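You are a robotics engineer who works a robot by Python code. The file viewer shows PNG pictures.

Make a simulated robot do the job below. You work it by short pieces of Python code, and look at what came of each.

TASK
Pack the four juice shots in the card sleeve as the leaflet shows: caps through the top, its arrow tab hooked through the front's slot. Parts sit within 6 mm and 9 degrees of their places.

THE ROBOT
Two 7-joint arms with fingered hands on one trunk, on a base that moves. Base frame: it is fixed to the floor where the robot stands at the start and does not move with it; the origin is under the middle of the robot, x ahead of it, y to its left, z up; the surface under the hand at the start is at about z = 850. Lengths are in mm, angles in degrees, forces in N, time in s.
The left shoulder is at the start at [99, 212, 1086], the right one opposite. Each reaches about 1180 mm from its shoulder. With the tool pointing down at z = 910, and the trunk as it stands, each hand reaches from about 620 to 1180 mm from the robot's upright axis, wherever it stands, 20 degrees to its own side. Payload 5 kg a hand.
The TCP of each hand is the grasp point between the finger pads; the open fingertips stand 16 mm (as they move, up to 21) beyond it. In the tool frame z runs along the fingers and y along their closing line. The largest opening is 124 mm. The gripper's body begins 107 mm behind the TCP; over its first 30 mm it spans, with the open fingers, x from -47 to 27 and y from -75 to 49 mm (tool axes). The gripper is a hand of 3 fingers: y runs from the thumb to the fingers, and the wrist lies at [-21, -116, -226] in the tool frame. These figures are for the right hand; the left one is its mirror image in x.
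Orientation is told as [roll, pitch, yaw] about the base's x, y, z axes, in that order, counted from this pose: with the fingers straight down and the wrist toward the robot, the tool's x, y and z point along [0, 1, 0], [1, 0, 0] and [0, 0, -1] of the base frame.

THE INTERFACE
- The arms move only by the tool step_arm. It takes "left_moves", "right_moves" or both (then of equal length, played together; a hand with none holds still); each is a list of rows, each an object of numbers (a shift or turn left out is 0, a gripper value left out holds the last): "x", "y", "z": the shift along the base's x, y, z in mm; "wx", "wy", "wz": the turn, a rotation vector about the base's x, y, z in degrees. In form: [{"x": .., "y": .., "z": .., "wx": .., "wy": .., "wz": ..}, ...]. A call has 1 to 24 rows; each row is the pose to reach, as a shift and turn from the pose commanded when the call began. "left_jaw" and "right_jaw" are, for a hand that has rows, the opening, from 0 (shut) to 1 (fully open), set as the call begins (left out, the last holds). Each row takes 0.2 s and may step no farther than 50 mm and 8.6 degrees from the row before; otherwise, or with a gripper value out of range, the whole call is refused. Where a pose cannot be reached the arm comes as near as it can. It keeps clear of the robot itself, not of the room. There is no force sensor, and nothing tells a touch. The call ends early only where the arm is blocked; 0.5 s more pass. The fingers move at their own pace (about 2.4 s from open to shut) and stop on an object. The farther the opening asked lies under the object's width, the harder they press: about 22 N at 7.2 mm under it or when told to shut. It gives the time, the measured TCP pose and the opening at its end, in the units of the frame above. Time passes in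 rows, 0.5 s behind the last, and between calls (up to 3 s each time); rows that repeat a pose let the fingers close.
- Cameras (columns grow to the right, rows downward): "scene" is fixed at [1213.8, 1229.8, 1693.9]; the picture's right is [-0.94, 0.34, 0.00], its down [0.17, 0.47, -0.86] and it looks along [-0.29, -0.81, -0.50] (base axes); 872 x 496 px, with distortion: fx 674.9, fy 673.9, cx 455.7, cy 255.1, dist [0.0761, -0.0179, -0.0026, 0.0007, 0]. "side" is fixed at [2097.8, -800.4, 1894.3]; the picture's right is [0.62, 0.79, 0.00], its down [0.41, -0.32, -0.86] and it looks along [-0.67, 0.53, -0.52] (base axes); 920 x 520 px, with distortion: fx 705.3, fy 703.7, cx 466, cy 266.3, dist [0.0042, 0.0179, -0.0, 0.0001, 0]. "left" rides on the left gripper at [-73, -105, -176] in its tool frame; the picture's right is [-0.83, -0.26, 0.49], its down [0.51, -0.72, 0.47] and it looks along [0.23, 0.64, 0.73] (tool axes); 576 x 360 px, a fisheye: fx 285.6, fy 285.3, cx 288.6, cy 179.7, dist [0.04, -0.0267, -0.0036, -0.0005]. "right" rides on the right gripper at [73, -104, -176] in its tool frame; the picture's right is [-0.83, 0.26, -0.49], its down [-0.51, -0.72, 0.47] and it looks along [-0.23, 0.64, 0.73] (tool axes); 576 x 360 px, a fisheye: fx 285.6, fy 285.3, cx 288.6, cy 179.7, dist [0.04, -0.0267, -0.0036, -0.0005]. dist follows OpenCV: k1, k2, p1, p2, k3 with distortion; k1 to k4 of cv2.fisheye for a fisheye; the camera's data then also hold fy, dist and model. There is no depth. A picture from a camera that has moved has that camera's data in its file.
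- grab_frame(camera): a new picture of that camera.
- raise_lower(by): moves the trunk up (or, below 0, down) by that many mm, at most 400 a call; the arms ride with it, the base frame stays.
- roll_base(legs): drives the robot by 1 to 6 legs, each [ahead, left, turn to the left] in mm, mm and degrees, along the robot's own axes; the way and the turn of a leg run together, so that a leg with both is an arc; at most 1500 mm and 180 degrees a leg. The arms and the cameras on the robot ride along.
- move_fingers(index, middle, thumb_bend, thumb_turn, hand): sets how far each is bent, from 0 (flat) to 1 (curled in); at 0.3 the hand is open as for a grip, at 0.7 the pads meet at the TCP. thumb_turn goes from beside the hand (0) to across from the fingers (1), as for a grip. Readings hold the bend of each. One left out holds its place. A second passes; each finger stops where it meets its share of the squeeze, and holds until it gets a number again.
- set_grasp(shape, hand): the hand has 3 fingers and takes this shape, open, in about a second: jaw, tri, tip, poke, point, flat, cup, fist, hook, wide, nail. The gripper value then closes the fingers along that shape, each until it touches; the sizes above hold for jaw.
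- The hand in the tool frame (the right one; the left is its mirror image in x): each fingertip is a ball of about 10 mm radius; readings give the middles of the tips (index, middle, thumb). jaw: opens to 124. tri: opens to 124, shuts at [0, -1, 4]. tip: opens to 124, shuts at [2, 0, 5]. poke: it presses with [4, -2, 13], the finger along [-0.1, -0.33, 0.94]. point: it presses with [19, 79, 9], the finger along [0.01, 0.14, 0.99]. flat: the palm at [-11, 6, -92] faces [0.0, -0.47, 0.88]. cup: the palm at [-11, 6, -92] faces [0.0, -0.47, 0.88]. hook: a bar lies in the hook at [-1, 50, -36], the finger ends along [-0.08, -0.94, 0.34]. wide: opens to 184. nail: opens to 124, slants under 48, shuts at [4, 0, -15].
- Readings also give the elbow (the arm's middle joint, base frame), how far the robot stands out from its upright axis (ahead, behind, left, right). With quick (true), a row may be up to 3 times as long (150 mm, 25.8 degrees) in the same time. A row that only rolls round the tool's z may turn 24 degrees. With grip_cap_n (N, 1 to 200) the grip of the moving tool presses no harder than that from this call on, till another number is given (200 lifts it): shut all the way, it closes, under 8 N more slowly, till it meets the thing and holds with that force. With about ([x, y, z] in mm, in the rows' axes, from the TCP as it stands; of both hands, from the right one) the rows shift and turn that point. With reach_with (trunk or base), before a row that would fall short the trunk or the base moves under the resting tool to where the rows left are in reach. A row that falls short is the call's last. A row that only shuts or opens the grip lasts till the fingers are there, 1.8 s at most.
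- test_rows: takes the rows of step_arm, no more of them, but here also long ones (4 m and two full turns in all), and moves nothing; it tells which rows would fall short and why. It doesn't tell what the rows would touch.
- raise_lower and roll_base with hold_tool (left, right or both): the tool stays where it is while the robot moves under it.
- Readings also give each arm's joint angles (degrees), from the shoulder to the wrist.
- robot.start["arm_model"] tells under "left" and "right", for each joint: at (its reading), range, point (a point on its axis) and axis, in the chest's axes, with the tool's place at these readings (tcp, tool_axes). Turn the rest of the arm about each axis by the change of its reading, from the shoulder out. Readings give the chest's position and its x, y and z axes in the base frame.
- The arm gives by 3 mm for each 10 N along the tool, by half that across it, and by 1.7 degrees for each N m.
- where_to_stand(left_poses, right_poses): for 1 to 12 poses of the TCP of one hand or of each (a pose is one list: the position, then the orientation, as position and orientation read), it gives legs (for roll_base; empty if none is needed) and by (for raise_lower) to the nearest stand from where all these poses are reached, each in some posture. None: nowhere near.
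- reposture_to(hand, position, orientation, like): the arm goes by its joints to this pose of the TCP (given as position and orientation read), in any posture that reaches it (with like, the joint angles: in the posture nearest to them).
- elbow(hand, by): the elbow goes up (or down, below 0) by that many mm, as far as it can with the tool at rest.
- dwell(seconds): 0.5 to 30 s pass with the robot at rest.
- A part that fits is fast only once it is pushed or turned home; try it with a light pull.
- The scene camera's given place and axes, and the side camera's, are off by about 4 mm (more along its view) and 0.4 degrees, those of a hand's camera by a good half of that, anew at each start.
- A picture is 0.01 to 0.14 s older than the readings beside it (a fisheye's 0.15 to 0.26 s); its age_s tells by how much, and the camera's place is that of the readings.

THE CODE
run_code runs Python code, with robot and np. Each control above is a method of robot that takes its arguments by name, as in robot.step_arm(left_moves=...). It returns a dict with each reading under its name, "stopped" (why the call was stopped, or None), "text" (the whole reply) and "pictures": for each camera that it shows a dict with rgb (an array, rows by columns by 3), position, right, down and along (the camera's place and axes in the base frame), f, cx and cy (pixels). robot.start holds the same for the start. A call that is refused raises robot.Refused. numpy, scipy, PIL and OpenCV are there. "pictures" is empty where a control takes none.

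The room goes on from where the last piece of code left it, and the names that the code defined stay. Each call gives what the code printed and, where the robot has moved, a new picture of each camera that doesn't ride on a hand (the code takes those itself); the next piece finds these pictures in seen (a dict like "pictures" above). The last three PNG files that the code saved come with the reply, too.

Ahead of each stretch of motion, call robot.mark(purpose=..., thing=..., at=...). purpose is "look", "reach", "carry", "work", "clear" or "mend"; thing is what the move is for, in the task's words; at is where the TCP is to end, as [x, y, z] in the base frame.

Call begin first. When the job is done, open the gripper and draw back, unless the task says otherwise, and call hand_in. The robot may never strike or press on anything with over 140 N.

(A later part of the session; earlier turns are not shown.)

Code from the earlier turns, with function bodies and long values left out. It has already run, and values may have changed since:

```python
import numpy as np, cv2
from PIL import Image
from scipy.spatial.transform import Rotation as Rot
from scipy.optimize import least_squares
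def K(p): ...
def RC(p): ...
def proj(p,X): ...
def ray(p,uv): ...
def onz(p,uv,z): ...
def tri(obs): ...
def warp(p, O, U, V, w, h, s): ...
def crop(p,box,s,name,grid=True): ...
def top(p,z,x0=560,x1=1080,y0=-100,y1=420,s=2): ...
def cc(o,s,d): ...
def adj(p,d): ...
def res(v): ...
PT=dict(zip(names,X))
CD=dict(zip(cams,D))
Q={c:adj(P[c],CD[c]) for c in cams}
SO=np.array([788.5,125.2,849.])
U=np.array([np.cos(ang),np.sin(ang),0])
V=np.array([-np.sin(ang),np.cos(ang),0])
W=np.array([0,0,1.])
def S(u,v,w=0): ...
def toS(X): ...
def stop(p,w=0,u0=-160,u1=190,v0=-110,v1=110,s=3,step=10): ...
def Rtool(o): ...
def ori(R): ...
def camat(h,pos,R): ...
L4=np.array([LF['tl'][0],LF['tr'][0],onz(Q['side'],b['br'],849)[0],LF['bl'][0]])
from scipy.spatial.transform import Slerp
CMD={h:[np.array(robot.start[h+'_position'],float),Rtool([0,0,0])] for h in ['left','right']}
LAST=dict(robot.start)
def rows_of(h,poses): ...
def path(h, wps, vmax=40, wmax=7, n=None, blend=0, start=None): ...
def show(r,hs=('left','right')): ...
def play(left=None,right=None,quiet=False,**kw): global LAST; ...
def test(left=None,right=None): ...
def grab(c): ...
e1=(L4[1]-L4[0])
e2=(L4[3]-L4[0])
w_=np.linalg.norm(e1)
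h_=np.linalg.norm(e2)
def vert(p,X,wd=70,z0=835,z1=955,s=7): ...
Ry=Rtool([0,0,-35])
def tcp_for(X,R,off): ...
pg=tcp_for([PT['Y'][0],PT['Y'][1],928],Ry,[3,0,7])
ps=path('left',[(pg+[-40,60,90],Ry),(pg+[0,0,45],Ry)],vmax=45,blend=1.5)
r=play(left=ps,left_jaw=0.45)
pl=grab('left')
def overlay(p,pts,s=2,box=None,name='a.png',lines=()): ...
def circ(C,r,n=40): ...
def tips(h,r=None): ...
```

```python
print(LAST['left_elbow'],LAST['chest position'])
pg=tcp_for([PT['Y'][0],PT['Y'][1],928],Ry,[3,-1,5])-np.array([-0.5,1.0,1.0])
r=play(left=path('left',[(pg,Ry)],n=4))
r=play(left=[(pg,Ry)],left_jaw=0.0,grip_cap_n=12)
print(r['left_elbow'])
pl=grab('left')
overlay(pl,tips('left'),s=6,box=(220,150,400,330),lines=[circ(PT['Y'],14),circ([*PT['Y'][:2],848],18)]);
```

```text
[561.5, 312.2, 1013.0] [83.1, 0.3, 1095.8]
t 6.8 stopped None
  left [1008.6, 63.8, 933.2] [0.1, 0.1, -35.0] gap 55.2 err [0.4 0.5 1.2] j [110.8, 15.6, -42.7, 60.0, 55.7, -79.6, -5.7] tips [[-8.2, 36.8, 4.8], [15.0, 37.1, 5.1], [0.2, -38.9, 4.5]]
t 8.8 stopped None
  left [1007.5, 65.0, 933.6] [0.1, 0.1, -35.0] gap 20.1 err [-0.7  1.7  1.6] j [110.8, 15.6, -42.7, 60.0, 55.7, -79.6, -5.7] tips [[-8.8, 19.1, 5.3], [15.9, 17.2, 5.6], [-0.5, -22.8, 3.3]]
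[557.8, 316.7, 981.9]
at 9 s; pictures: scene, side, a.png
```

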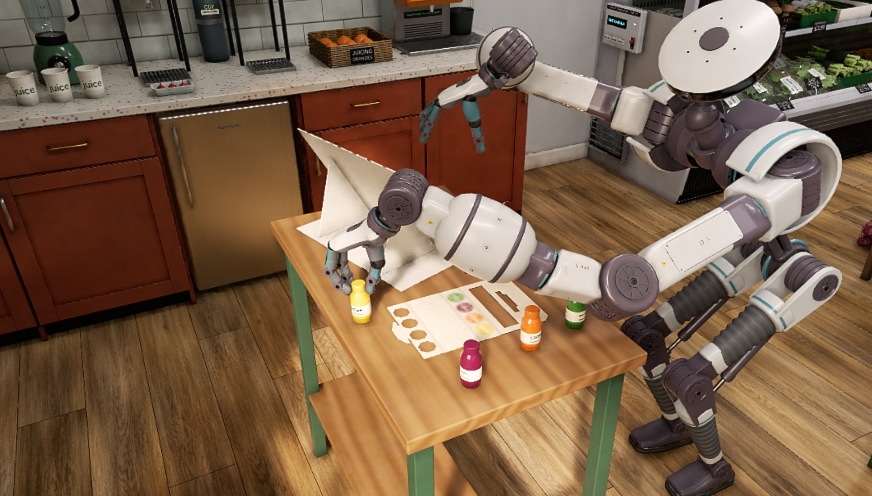

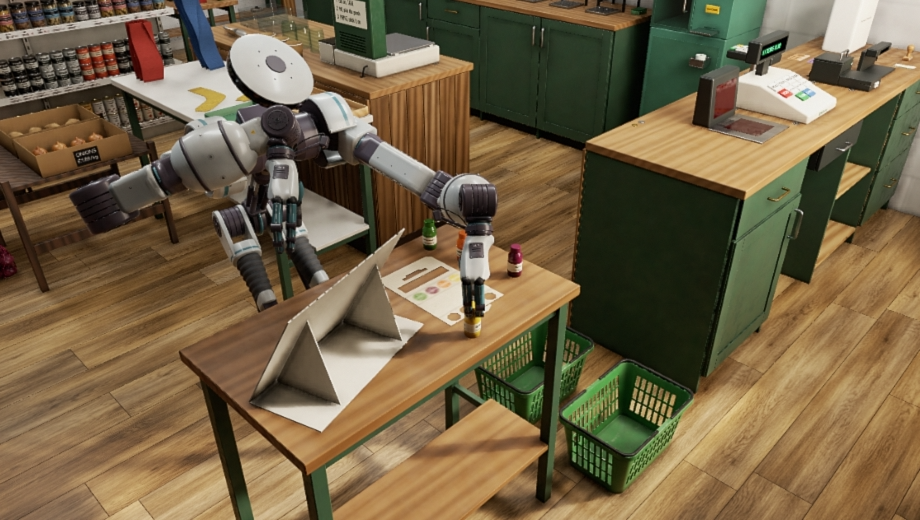

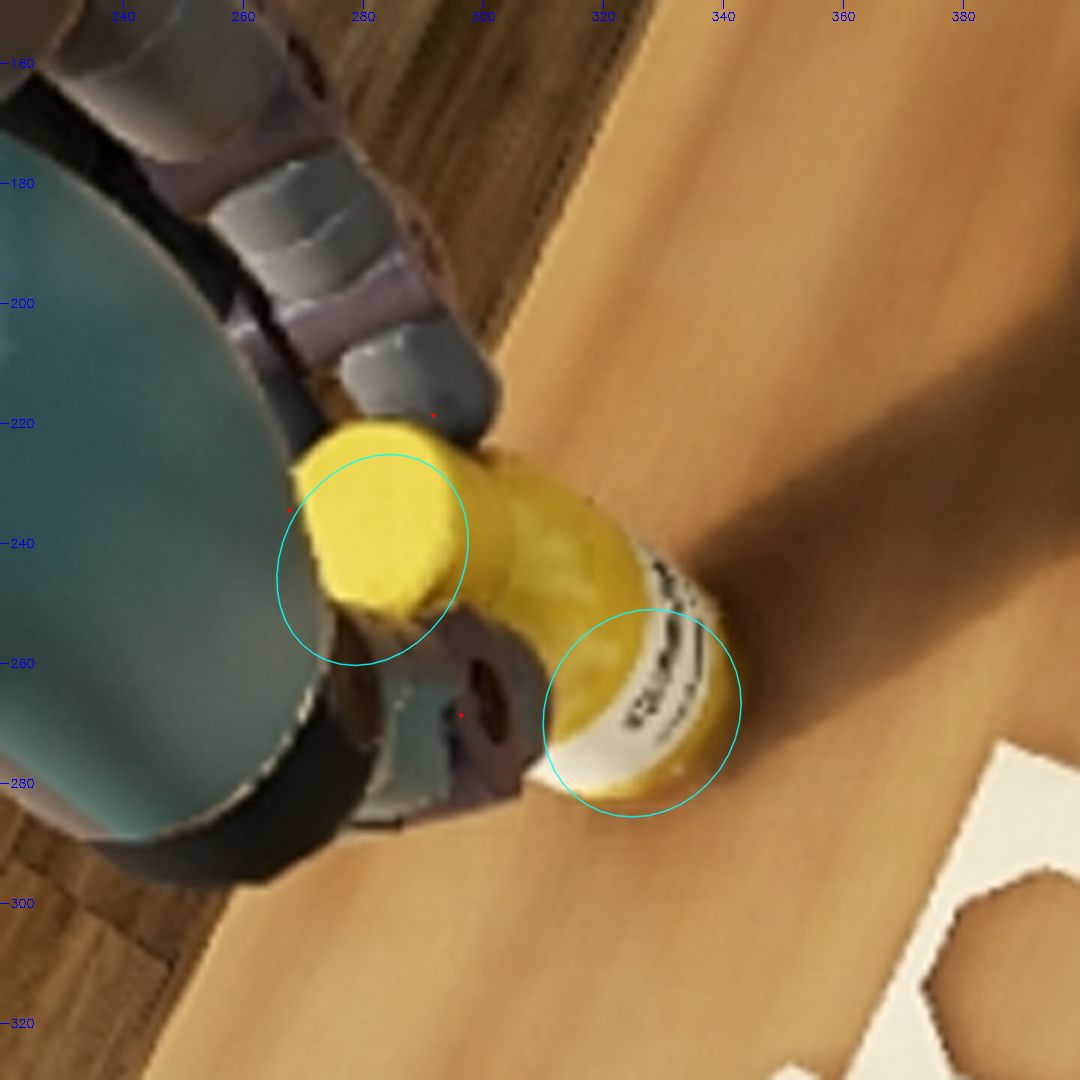

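```python
Rp=Rtool([0,0,-10])
CIR=dict(Y=S(0,65.7),O=S(0,21.9),Pu=S(0,-21.9),G=S(0,-65.7))
off=np.array([3,1,5.])
pp=tcp_for(CIR['Y']+[0,0,80],Rp,off)
p0=CMD['left'][0]
ps=path('left',[(p0+[0,0,30],Ry),(pp+[0,0,30],Rp),(pp+[0,0,10],Rp)],vmax=30,blend=1.0)
print(len(ps),test(left=ps))
robot.mark(purpose='carry',thing='yellow juice shot',at=pp.tolist())
r=play(left=ps); print(r['left_elbow'])
pl=grab('left')
def sleeve_lines(w=0):
    L=[circ(S(0,v,w),18.5) for v in (65.7,21.9,-21.9,-65.7)]
    def pl_(pts): 
        pts=np.array(pts,float); o=[]
        for a,b in zip(pts[:-1],pts[1:]): o+= [S(*(a+(b-a)*t),w) for t in np.linspace(0,1,12)]
        return np.array(o)
    L.append(pl_([(-131,98.3),(152,98.3),(152,-98.3),(-131,-98.3),(-145.5,-85),(-145.5,85),(-131,98.3)]))
    L.append(pl_([(-40,81.3),(-40,-81.3),(-74.7,-81.3),(-74.7,81.3),(-40,81.3)]))
    for u in (-22.5,24.5,107): L.append(pl_([(u,98),(u,-98)]))
    return L
overlay(pl,tips('left'),s=3,lines=sleeve_lines());
overlay(pl,tips('left'),s=7,box=(250,190,400,340),name='b.png',lines=sleeve_lines());
```

```text
12 every row is in reach
left fingertips at the last pose, as now bent (base frame): [[797.0, 176.0, 940.0], [800.0, 200.0, 940.0], [757.0, 192.0, 941.0]]
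t 11.6 stopped None
  left [777.9, 188.4, 943.6] [0.0, 0.0, -10.2] gap 18.1 err [-1.1  0.8 -0.4] j [94.1, 40.1, -35.7, 111.8, 50.3, -98.2, 34.7] tips [[-9.0, 18.1, 4.4], [15.9, 17.2, 5.6], [-0.3, -21.4, 4.2]]
[436.1, 505.6, 910.8]
at 12 s; pictures: scene, side, a.png, b.png
```

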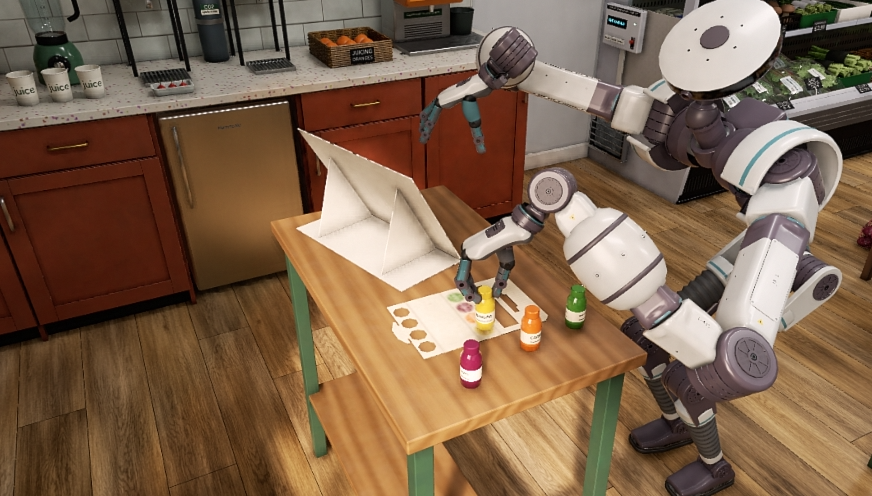

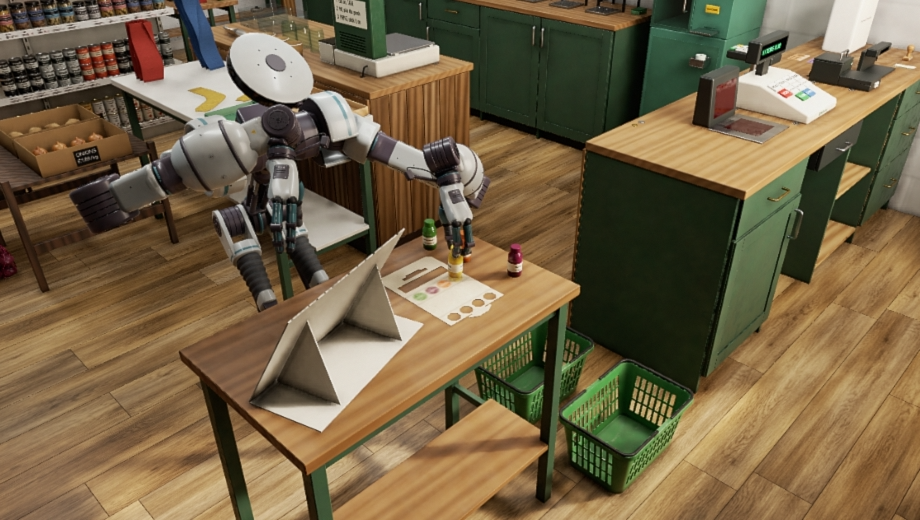

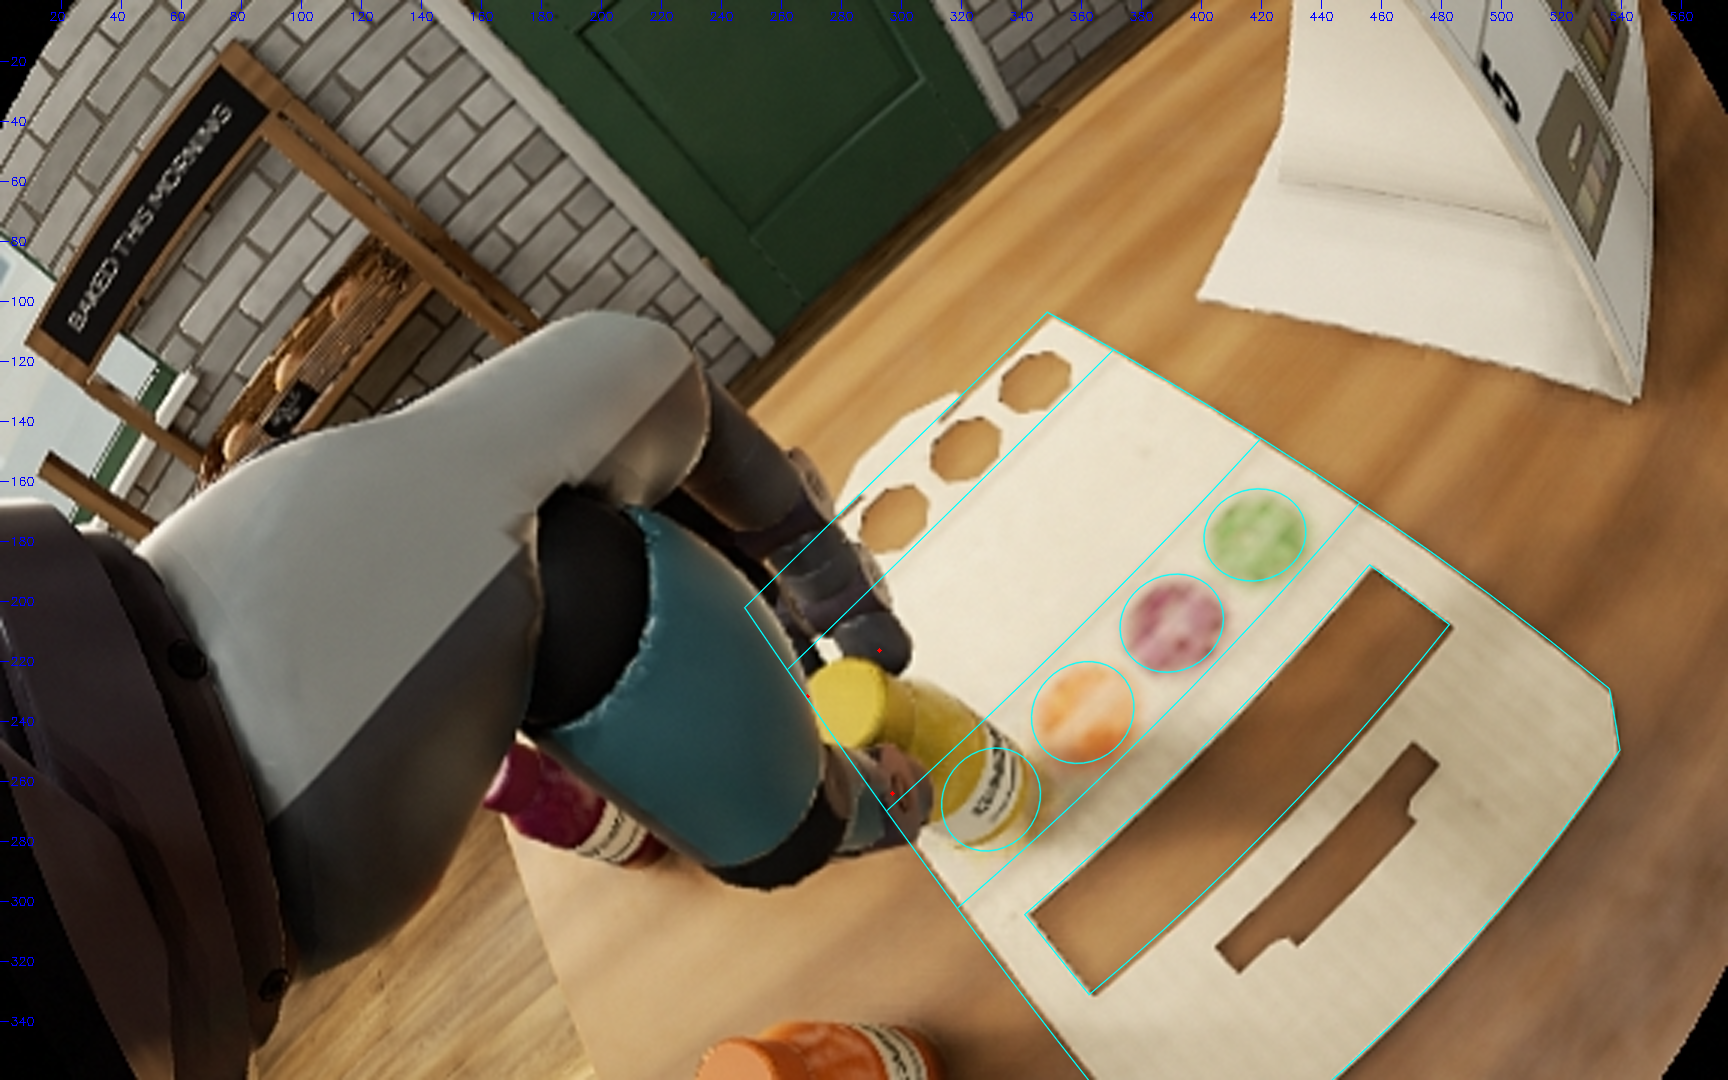

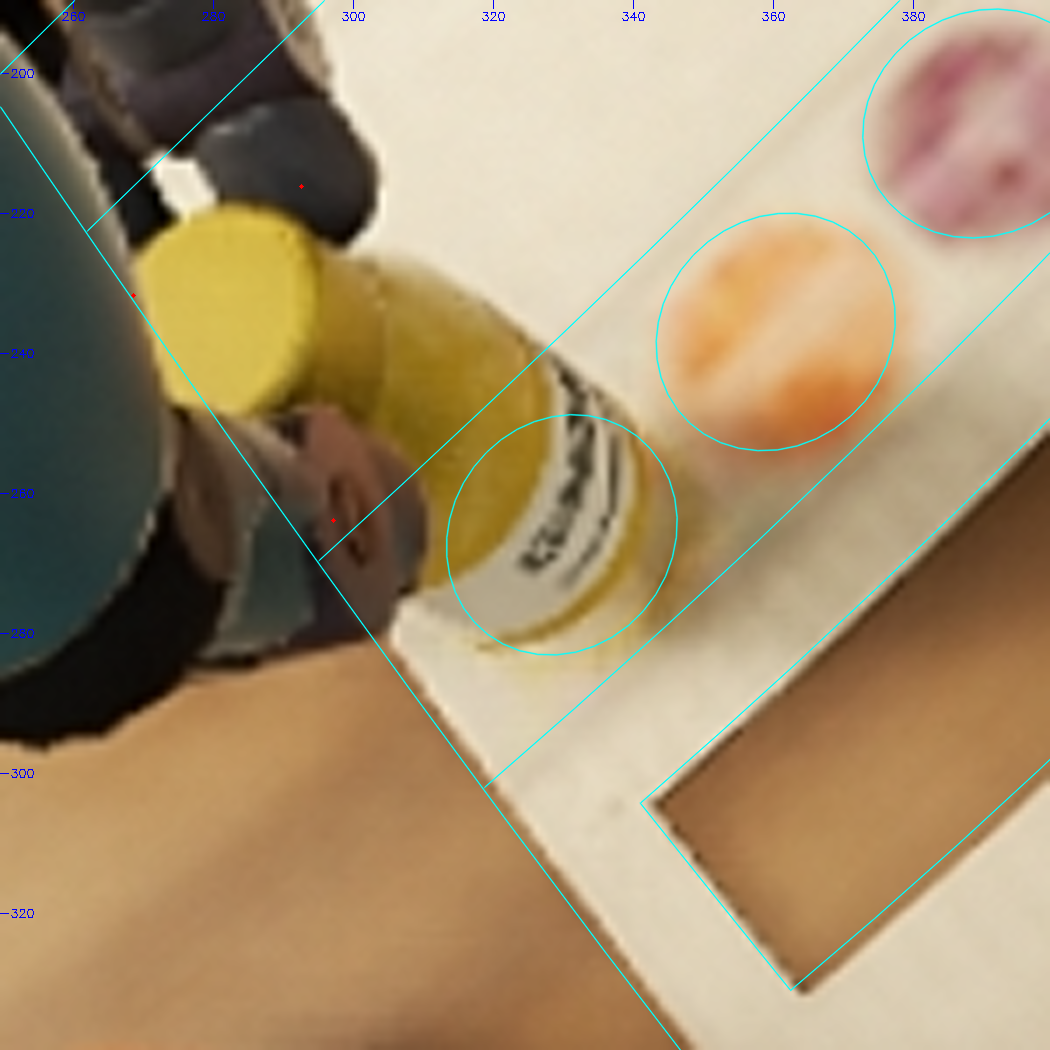

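```python
RINGS=dict(ct=(88.5,13.8),cb=(72.5,14),lt=(38.5,20.1),lb=(12.5,20.1))
def bring(x,h,r,n=120):
    R=Rot.from_rotvec(np.radians([x[3],x[4],0])).as_matrix(); t=np.linspace(0,2*np.pi,n)
    return np.array(x[:3])+np.c_[r*np.cos(t),r*np.sin(t),0*t+h]@R.T
def dpoly(uv,L):
    a=L[:-1]; d=L[1:]-a; out=[]
    for q in uv:
        t=np.clip(((q-a)*d).sum(1)/np.maximum((d*d).sum(1),1e-12),0,1); out.append(np.min(np.linalg.norm(a+d*t[:,None]-q,axis=1)))
    return np.array(out)
def fitb(obs,x0,zs=1.0):
    def f(x):
        r=[dpoly(uv,proj(p,bring(x,*RINGS[k])))/0.4 for p,k,uv in obs]
        return np.r_[np.concatenate(r),(x[2]-x0[2])/zs]
    s=least_squares(f,x0,diff_step=None,x_scale=1); return s.x,np.sqrt(np.mean(s.fun**2))
def cp(o,s,L): return np.array(o)+np.array(L,float)/s-.5
o=(250,190)
obs=[(pl,'ct',cp(o,7,[(140,255),(175,220),(235,202),(285,220),(315,270),(317,320),(300,365),(270,397),(235,413)])),
(pl,'cb',cp(o,7,[(345,247),(375,280),(388,330),(383,385),(370,420)])),
(pl,'lt',cp(o,7,[(548,380),(552,430),(548,470),(530,515),(500,550),(460,578),(425,590)])),
(pl,'lb',cp(o,7,[(615,420),(635,470),(635,520),(620,565),(590,600),(550,628),(505,638)]))]
xb,e=fitb(obs,np.r_[CIR['Y'][:2],858.5,0,0]); print(xb,e,toS(xb[:3]))
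def blines(x): return [bring(x,*RINGS[k]) for k in RINGS]+[bring(x,0,17)]
sc=adj(seen['scene'],CD['scene']); sd=adj(seen['side'],CD['side'])
def around(p,X,hw,s,lines=(),pts=()):
    c=proj(p,X)[0].round().astype(int); H,Wd=p['rgb'].shape[:2]
    x0=int(np.clip(c[0]-hw,0,Wd-2*hw)); y0=int(np.clip(c[1]-hw,0,H-2*hw))
    return overlay(p,pts,s=s,box=(x0,y0,x0+2*hw,y0+2*hw),name=None,lines=lines)
C=xb[:3]+[0,0,45]
Image.fromarray(np.hstack([around(pl,C,60,6,blines(xb)),around(sc,C,36,10,blines(xb)),around(sd,C,30,12,blines(xb))])).save('a.png')
```

```text
[780.1  190.8  856.97  -0.18   2.35] 1.5371148507866772 [-0.31 66.13  7.97]
at 12 s; pictures: none, as the robot has not moved
```

View /workdir/runs/start0/a.png

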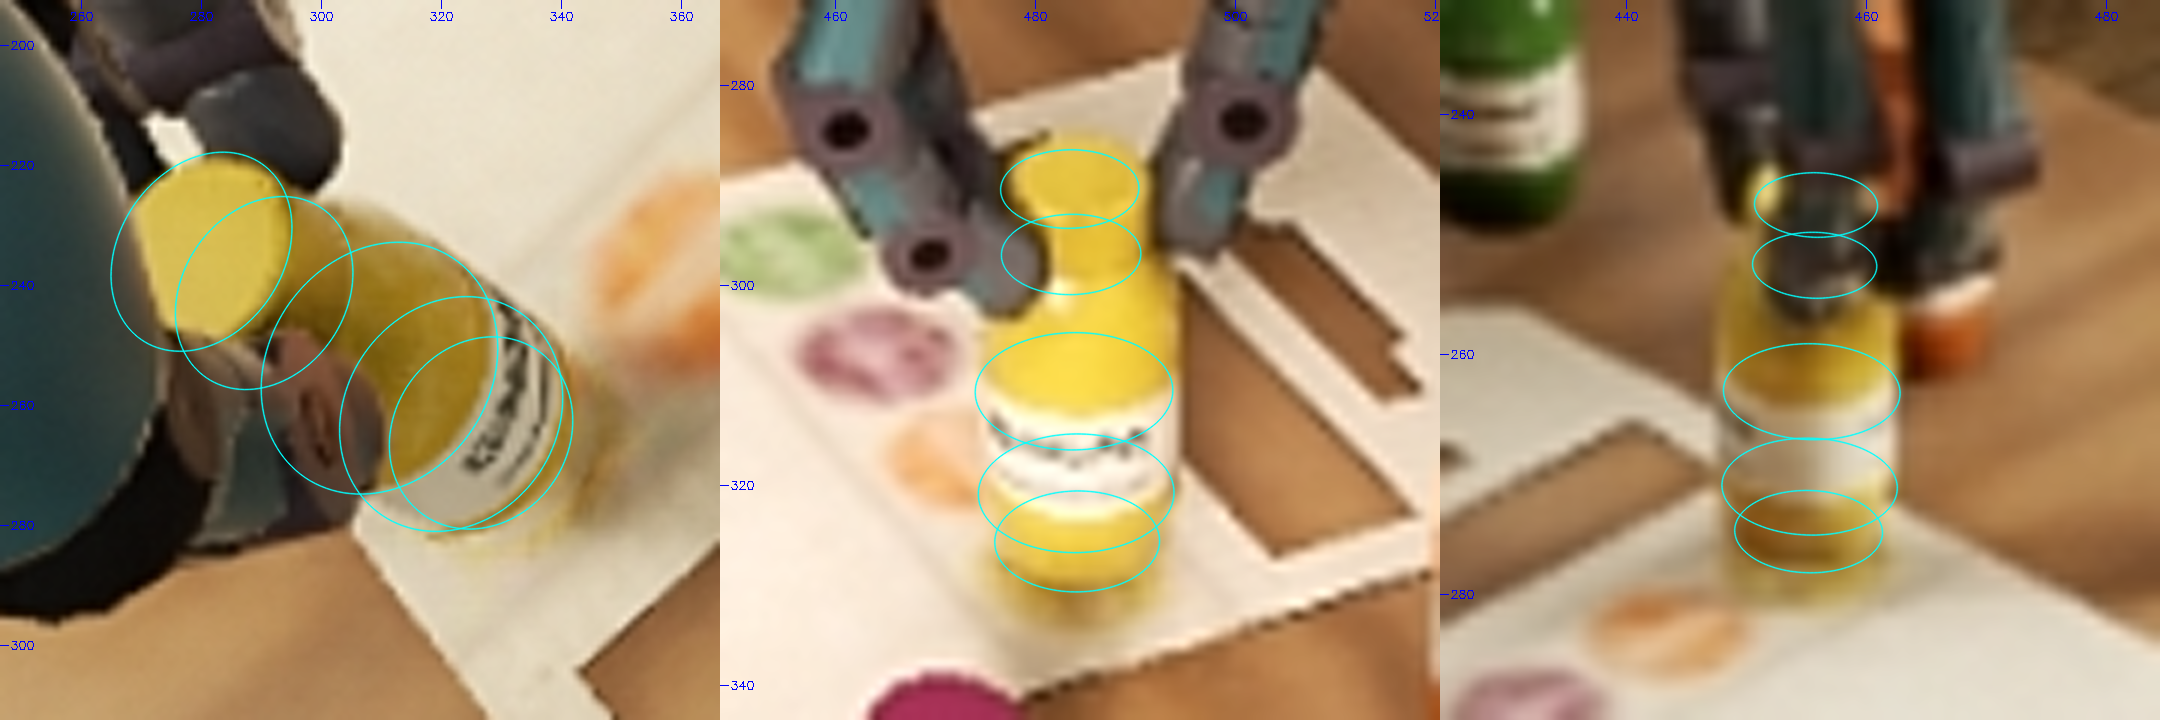

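```python
RINGS=dict(ct=(88.5,13.8),cb=(72.5,14),lt=(42.7,20.1),lb=(16,20.1))
obs2=obs+[(sc,'lt',cp((449,272),10,[(270,380),(310,408),(360,416),(410,408),(450,385)])),(sc,'lb',cp((449,272),10,[(270,485),(310,512),(360,521),(410,513),(450,487)])),(sc,'ct',cp((449,272),10,[(360,134),(428,175),(320,143),(400,143)]))]
xb,e=fitb(obs2,np.r_[CIR['Y'][:2],858.5,0,0],zs=3); print(xb,e,toS(xb[:3]))
xb1,e=fitb(obs,np.r_[CIR['Y'][:2],858.5,0,0],zs=1); print(xb1,e,toS(xb1[:3]))
NP=[0]
def save(im):
    NP[0]+=1; Image.fromarray(im).save(f'p{NP[0]}.png')
save(np.hstack([around(pl,C,50,6,blines(xb)),around(sc,C,30,10,blines(xb)),around(sd,C,25,12,blines(xb))]))
```

```text
[776.72 189.15 859.65  -0.85   3.28] 1.1106552874020477 [-3.87 64.91 10.65]
[776.87 189.4  858.73  -0.81   3.6 ] 1.298093295230428 [-3.69 65.14  9.73]
at 12 s; pictures: p1.png
```

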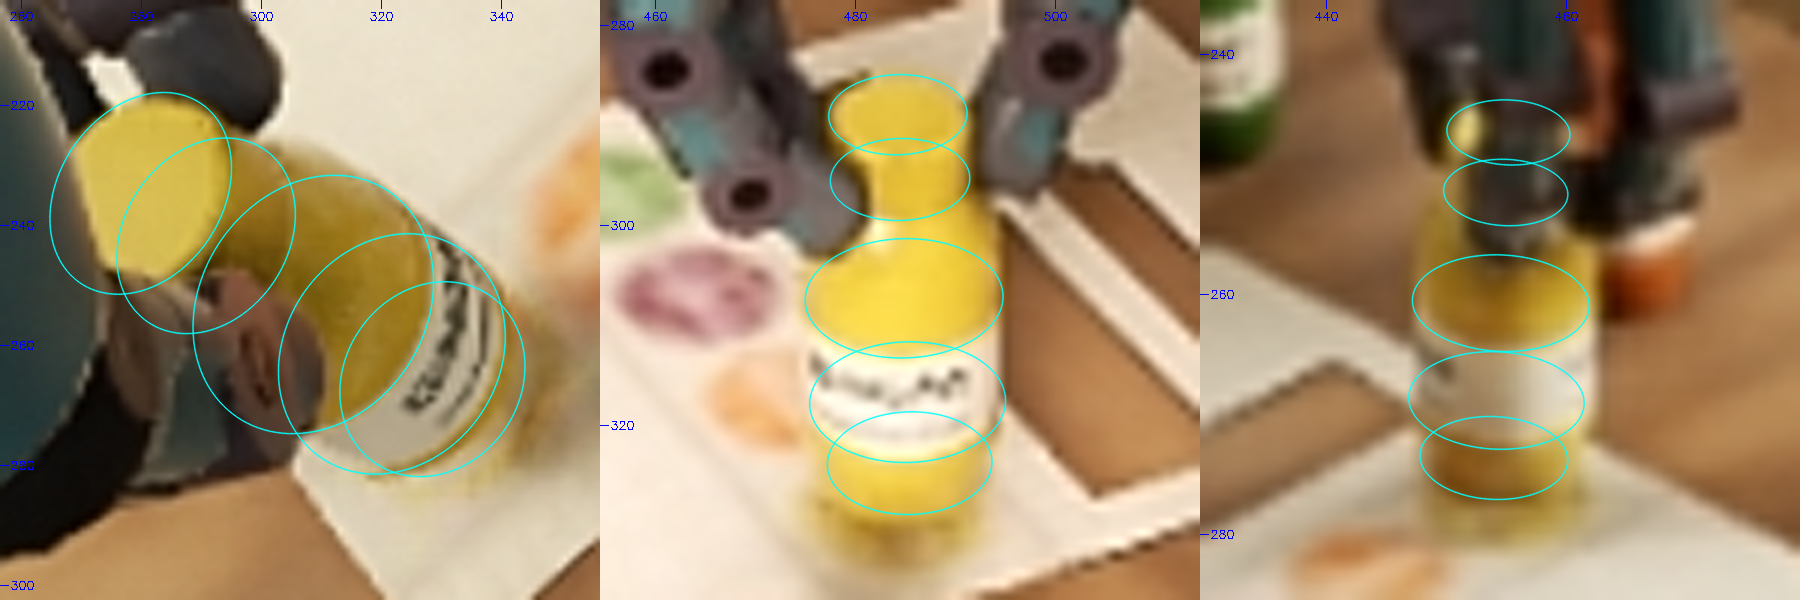

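```python
from scipy.ndimage import map_coordinates, gaussian_filter
def octa(u,v,a=17.0):
    r=a/np.cos(np.pi/8); t=np.pi/8+np.arange(9)*np.pi/4; return np.c_[u+r*np.cos(t),v+r*np.sin(t)]
OUT=np.array([(-131,98.3),(152,98.3),(152,24),(155,24),(155,41),(161,41),(174,16),(174,-16),(161,-41),(155,-41),(155,-24),(152,-24),(152,-98.3),(-131,-98.3),(-145.5,-85),(-145.5,85),(-131,98.3)])
WIN=np.array([(-40,81.3),(-40,-81.3),(-74.7,-81.3),(-74.7,81.3),(-40,81.3)])
SLOT=np.array([(-88.5,43.9),(-88.5,-43.9),(-100,-43.9),(-100,-26),(-106,-26),(-106,26),(-100,26),(-100,43.9),(-88.5,43.9)])
HOLES=[octa(130.1,v) for v in (65.7,21.9,-21.9,-65.7)]
def samples(poly,inside_is_card,step=4):
    A=0.5*np.sum(poly[:-1,0]*poly[1:,1]-poly[1:,0]*poly[:-1,1]); o=[]
    for a,b in zip(poly[:-1],poly[1:]):
        L=np.linalg.norm(b-a)
        if L<8: continue
        d=(b-a)/L; n=np.array([-d[1],d[0]])*np.sign(A)*(1 if inside_is_card else -1)
        for t in np.linspace(3,L-3,max(2,int(L/step))): o.append(np.r_[a+d*t,d,n])
    return np.array(o)
ES=np.vstack([samples(OUT,True),samples(WIN,False),samples(SLOT,False)]+[samples(h,False) for h in HOLES])
def find_edges(p,X,Xd,Xn,R=4,thr=12):
    g=gaussian_filter(p['rgb'][...,2].astype(float),0.6); uv=proj(p,X); t=proj(p,Xd)-uv; t/=np.linalg.norm(t,axis=1)[:,None]
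    n=np.c_[-t[:,1],t[:,0]]; n*=np.sign(((proj(p,Xn)-uv)*n).sum(1))[:,None]
    s=np.arange(-R,R+.01,.125); q=uv[:,None]+n[:,None]*s[None,:,None]
    v=map_coordinates(g,[q[...,1],q[...,0]],order=3,mode='nearest'); gr=np.gradient(v,.125,axis=1); k=gr.argmax(1); m=gr.max(1)
    H,Wd=g.shape
    ok=(m>thr)&(k>1)&(k<len(s)-2)&(uv[:,0]>3)&(uv[:,1]>3)&(uv[:,0]<Wd-4)&(uv[:,1]<H-4)
    return uv+n*s[k][:,None],n,ok
def Sarr(a,w=0): return SO+np.outer(a[:,0],U)+np.outer(a[:,1],V)+w*W
def refine(p,sel=None,sig=(1.5,1.5,2.5,.25,.25,.25),verbose=True):
    E=ES if sel is None else ES[sel]; X=Sarr(E[:,:2]); Xd=Sarr(E[:,:2]+E[:,2:4]); Xn=Sarr(E[:,:2]+E[:,4:6]); d=np.zeros(7)
    for R in (5,3,2):
        e,n,ok=find_edges(adj(p,d[:6]),X,Xd,Xn,R)
        f=lambda d: np.r_[(((proj(adj(p,d[:6]),X[ok])-e[ok])*n[ok]).sum(1)-d[6])/0.6,d[:6]/np.array(sig),d[6]/.5]
        s=least_squares(f,d,loss='cauchy'); d=s.x
    if verbose: print('refine',d.round(2),ok.sum(),np.median(np.abs(s.fun[:-7]))*.6)
    return adj(p,d[:6])
pl2=refine(pl); sc2=refine(sc); sd2=refine(sd)
ob=[(pl2 if p is pl else sc2,k,uv) for p,k,uv in obs2]
xb,e=fitb(ob,np.r_[CIR['Y'][:2],859,0,0],zs=3); print(xb,e,toS(xb[:3]))
save(np.hstack([around(pl2,C,50,6,blines(xb)),around(sc2,C,30,10,blines(xb)),around(sd2,C,25,12,blines(xb))]))
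save(stop(pl2,s=4))
```

```text
refine [-2.15 -0.57 -1.34 -0.11  0.1   0.15 -0.33] 411 0.1829660227526355
refine [-1.77 -0.16 -3.48 -0.   -0.08  0.06 -0.03] 421 0.1458750007457401
refine [ 0.14  0.18 -2.48 -0.02 -0.02 -0.14 -0.04] 469 0.08559546556721588
[777.89 190.41 861.1   -0.92   3.44] 1.136051186956629 [-2.55 66.02 12.1 ]
at 12 s; pictures: p2.png, p3.png
```

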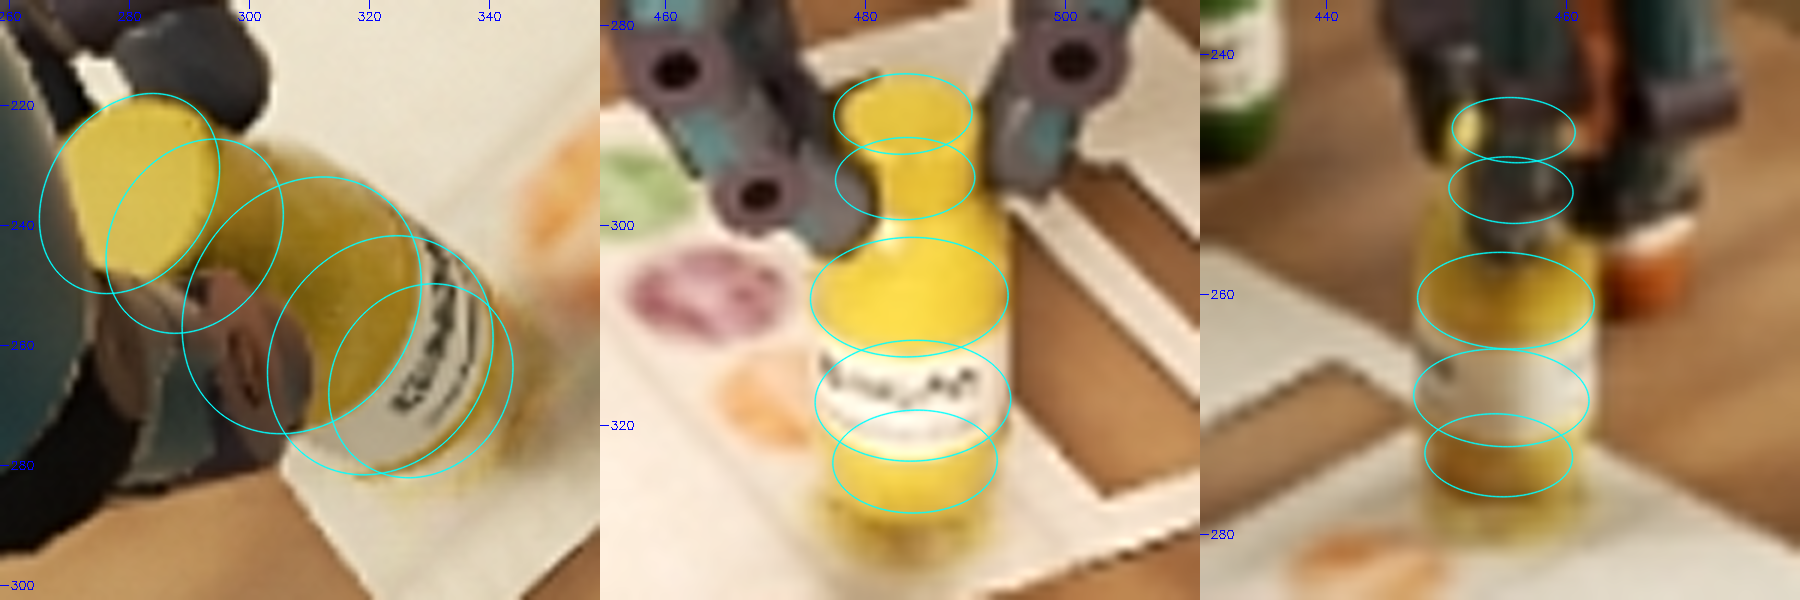

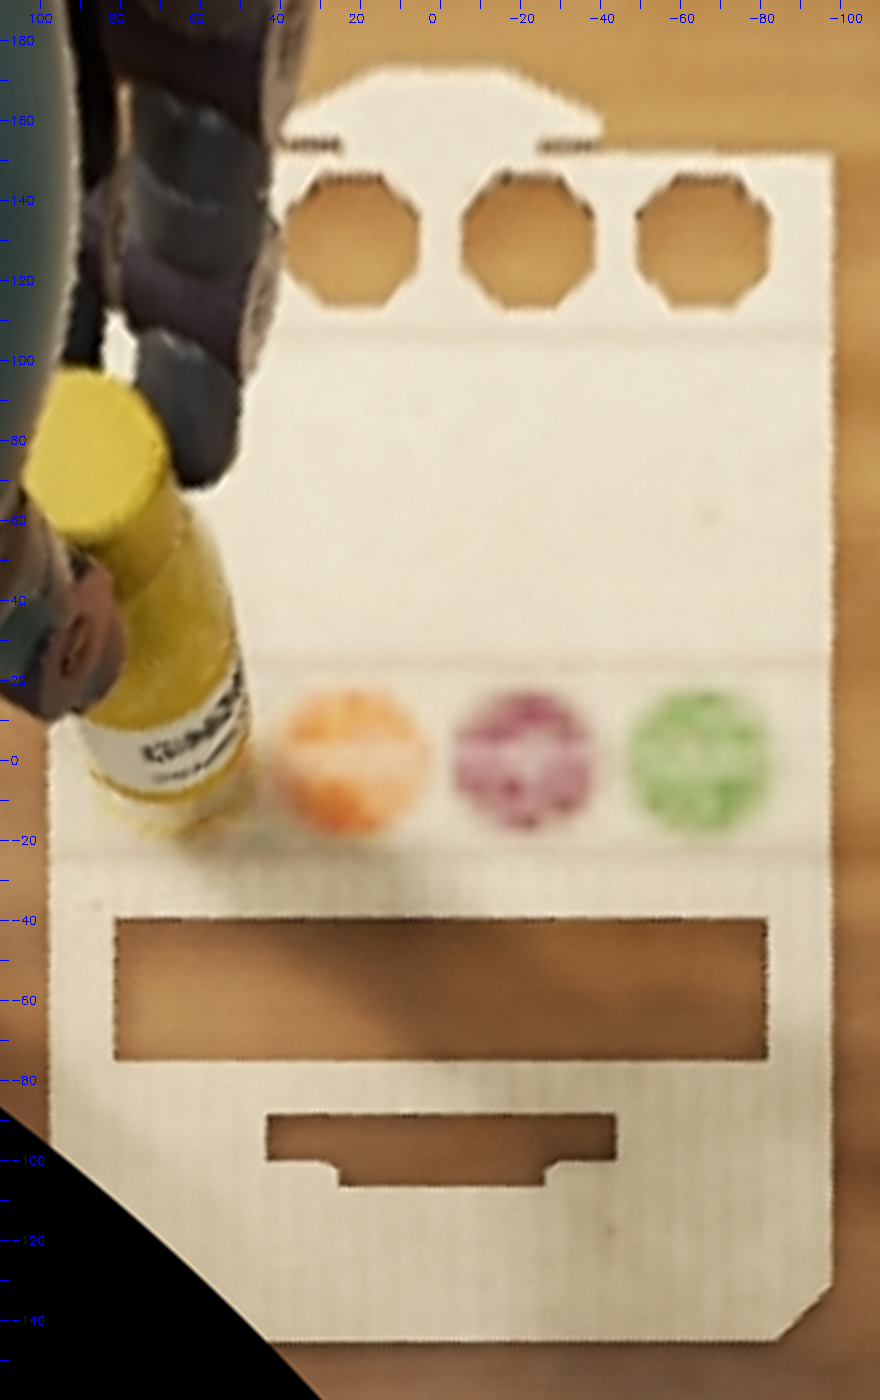

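```python
p1=CMD['left'][0]+2.7*U-0.3*V+[0,0,-10]
r=play(left=[(p1+[0,0,5],Rp),(p1+[0,0,1.5],Rp),(p1,Rp)])
robot.mark(purpose='clear',thing='yellow juice shot',at=(p1+[0,0,35]).tolist())
r=play(left=[(p1,Rp)],left_jaw=0.42)
pl=refine(grab('left')); sc=refine(grab('scene')); sd=refine(grab('side'))
x=np.r_[S(0.5,65.7),0,0]; C=x[:3]+[0,0,45]
save(np.hstack([around(pl,C,50,6,blines(x)),around(sc,C,30,10,blines(x)),around(sd,C,25,12,blines(x))]))
```

```text
t 12.5 stopped None
  left [781.0, 187.5, 936.4] [0.1, 0.1, -10.2] gap 18.1 err [-0.7 -0.2  2.4] j [93.6, 39.9, -36.1, 111.4, 49.7, -97.5, 34.5] tips [[-9.0, 18.1, 4.4], [15.9, 17.2, 5.6], [-0.3, -21.4, 4.2]]
t 14.0 stopped None
  left [781.2, 188.0, 933.8] [0.2, 0.1, -10.2] gap 50.1 err [-0.5  0.3 -0.2] j [93.5, 39.9, -36.1, 111.4, 49.7, -97.5, 34.5] tips [[-9.4, 36.3, 4.8], [16.2, 36.0, 4.6], [-0.2, -36.7, 3.7]]
refine [-0.81  0.96  1.8   0.08 -0.   -0.06 -0.36] 394 0.2241360709351726
refine [-2.28 -0.05 -3.43 -0.01 -0.09  0.08 -0.04] 443 0.16513821904743894
refine [ 0.17  0.18 -2.62 -0.02 -0.01 -0.14 -0.04] 475 0.090102300928653
at 14 s; pictures: scene, side, p4.png
```

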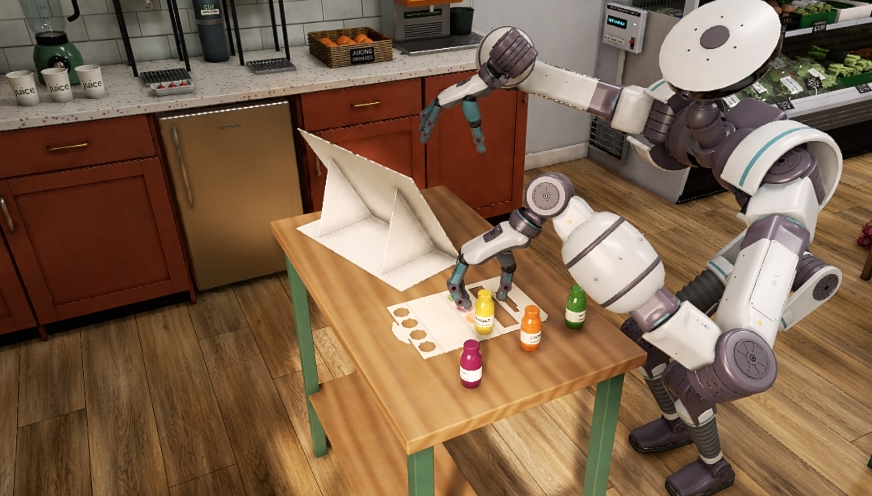

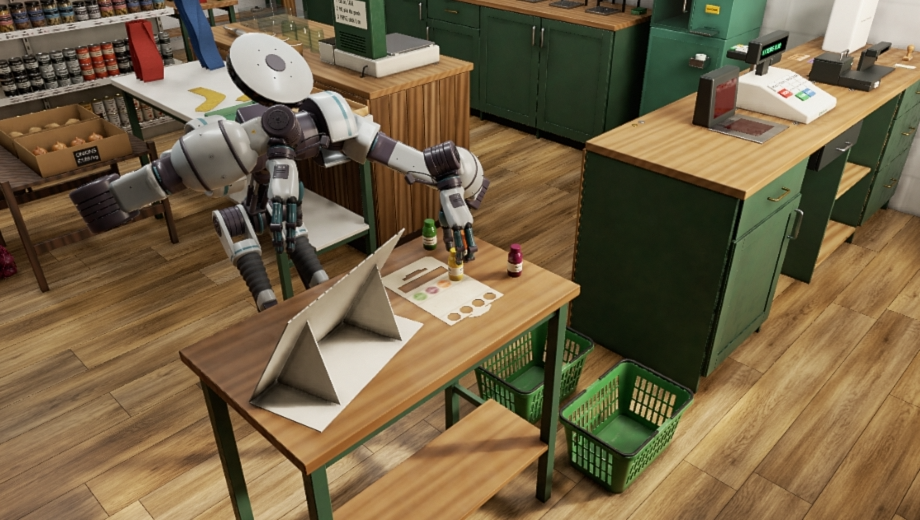

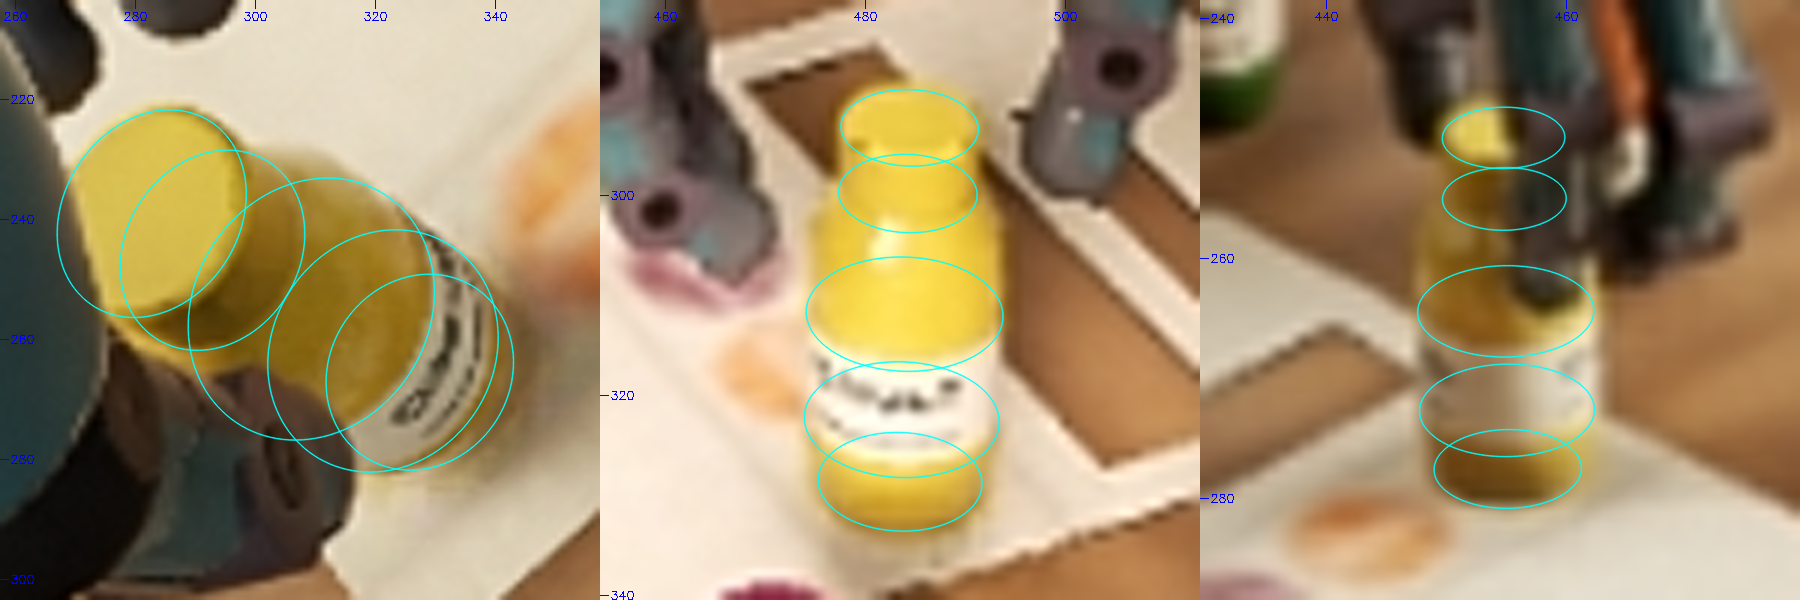

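```python
PLACE_OFF=p1-CIR['Y']
inhand=[( (L-pl2['position'])@RC(pl2).T ) for L in blines(xb)[:4]]
def pick(nm,name,Rg,via=None):
    pg=tcp_for([PT[nm][0],PT[nm][1],928],Rg,[3.5,1,5]); p0,Rc=CMD['left']
    ps=path('left',[(p0+[0,0,42],Rc)]+(via or [])+[(pg+[0,0,42],Rg),(pg,Rg)],vmax=28,blend=0.7)
    t=test(left=ps); assert t.startswith('every'),t
    robot.mark(purpose='reach',thing=name,at=pg.tolist())
    r=play(left=ps); print(r['left_elbow'])
    return pg
def close_carry(nm,name,via,side=6):
    pg,Rg=CMD['left']
    r=play(left=[(pg,Rg)],left_jaw=0.0,grip_cap_n=12)
    assert 14<r['left_finger_gap']<26
    pp=CIR[nm]+PLACE_OFF
    ps=path('left',via(pg,Rg,pp)+[(pp-side*V+[0,0,10],Rp)],vmax=28,blend=0.7)
    t=test(left=ps); assert t.startswith('every'),t
    robot.mark(purpose='carry',thing=name,at=pp.tolist())
    r=play(left=ps); print(r['left_elbow'])
    return pp
pg=pick('O','orange juice shot',Rp)
pl=grab('left'); x=np.r_[PT['O'][:2],848,0,0]
save(around(pl,x[:3]+[0,0,45],60,6,blines(x),tips('left')))
```

```text
t 16.0 stopped None
  left [713.0, 267.2, 934.3] [0.0, 0.1, -10.3] gap 50.4 err [0.5 0.1 1.3] j [85.3, 51.6, -27.7, 120.8, 56.9, -95.8, 33.6] tips [[-9.4, 36.3, 4.8], [16.2, 36.0, 4.6], [-0.2, -36.7, 3.7]]
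[355.0, 576.9, 909.3]
at 16 s; pictures: scene, side, p5.png
```

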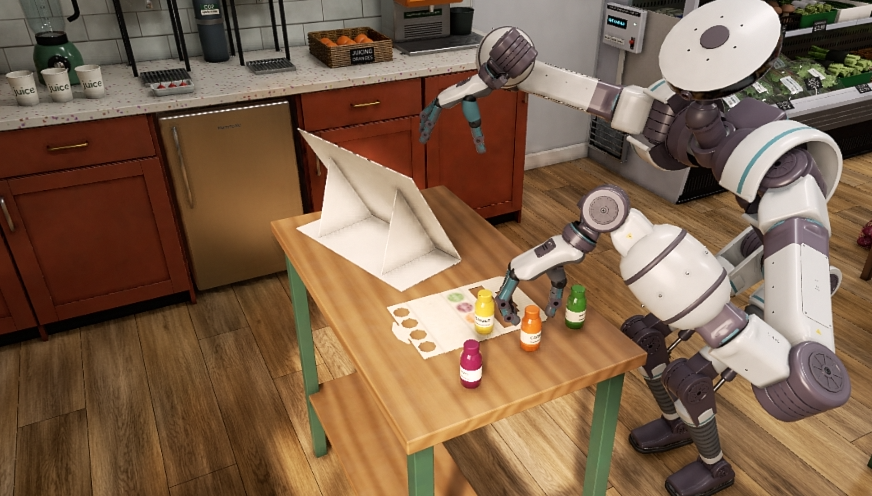

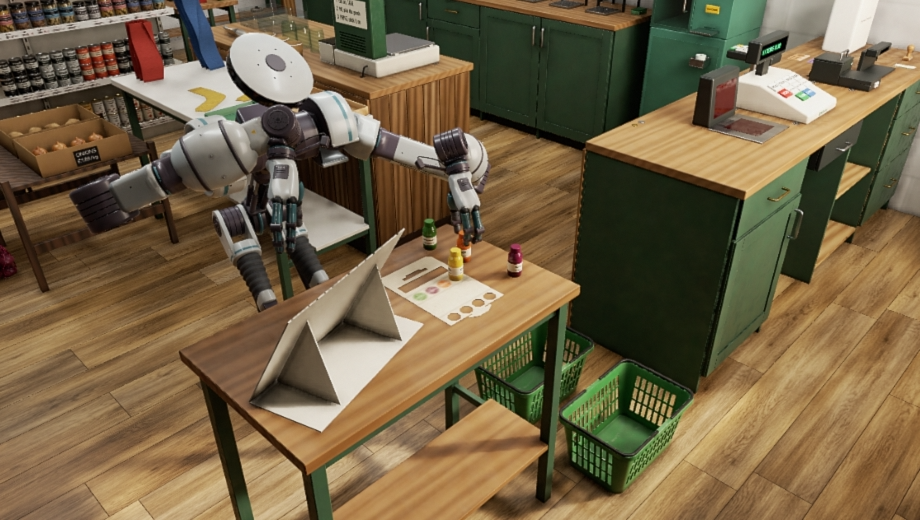

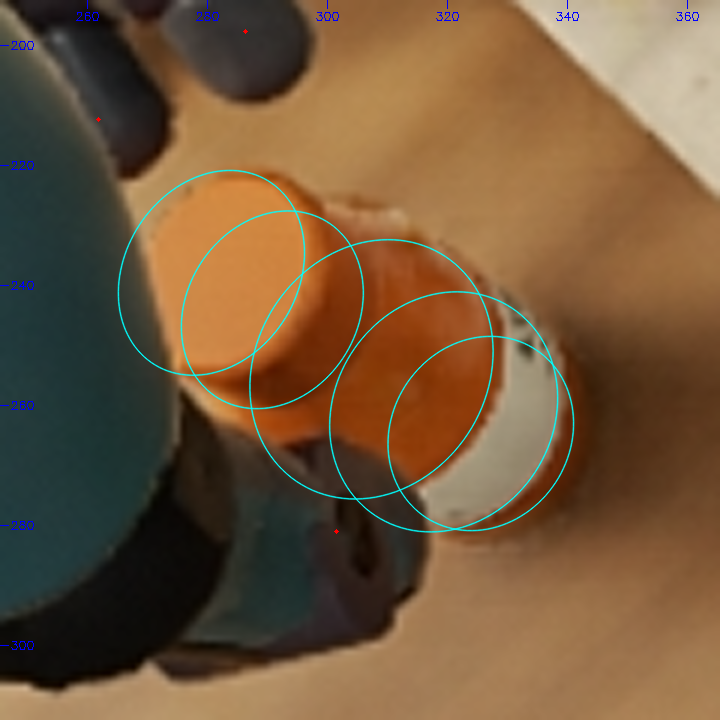

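```python
pp=close_carry('O','orange juice shot',lambda pg,Rg,pp:[(pg+[0,0,30],Rg),(pp-62*U+25*V+[0,0,32],Rp),(pp-22*U-8*V+[0,0,30],Rp)],side=3)
def hovercheck(nm):
    global pl,sc,sd
    pl=refine(grab('left')); sc=refine(grab('scene')); sd=refine(grab('side'))
    L=[pl['position']+a@RC(pl) for a in inhand]
    print('if held like the yellow: label centre',toS(L[3][:-1].mean(0)))
    C=L[2].mean(0)
    save(np.hstack([around(pl,C,50,8,L),around(sc,C,25,16,L),around(sd,C,20,20,L)]))
hovercheck('O')
```

```text
t 17.6 stopped None
  left [713.2, 267.1, 934.5] [0.2, 0.0, -10.4] gap 22.0 err [0.7 0.  1.5] j [85.3, 51.6, -27.7, 120.8, 56.9, -95.8, 33.6] tips [[-8.6, 18.9, 5.7], [16.2, 16.2, 5.2], [-0.1, -25.4, 4.5]]
t 19.9 stopped None
  left [787.5, 142.4, 943.5] [0.0, 0.2, -10.4] gap 20.5 err [ 0.1  1.2 -0.5] j [98.4, 37.6, -42.3, 110.2, 49.8, -97.3, 39.0] tips [[-8.0, 16.8, 5.6], [15.8, 16.1, 4.4], [-1.2, -24.2, 2.6]]
[459.7, 483.4, 929.6]
refine [-0.   -0.52  1.1   0.2  -0.03 -0.08 -0.38] 332 0.13080549427187893
refine [-1.06 -0.1  -3.81 -0.01 -0.04  0.09 -0.03] 438 0.14172263723886594
refine [ 0.26  0.11 -2.7  -0.02 -0.01 -0.14 -0.03] 447 0.09308497343354113
if held like the yellow: label centre [ 0.2  19.87 23.29]
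at 20 s; pictures: scene, side
```

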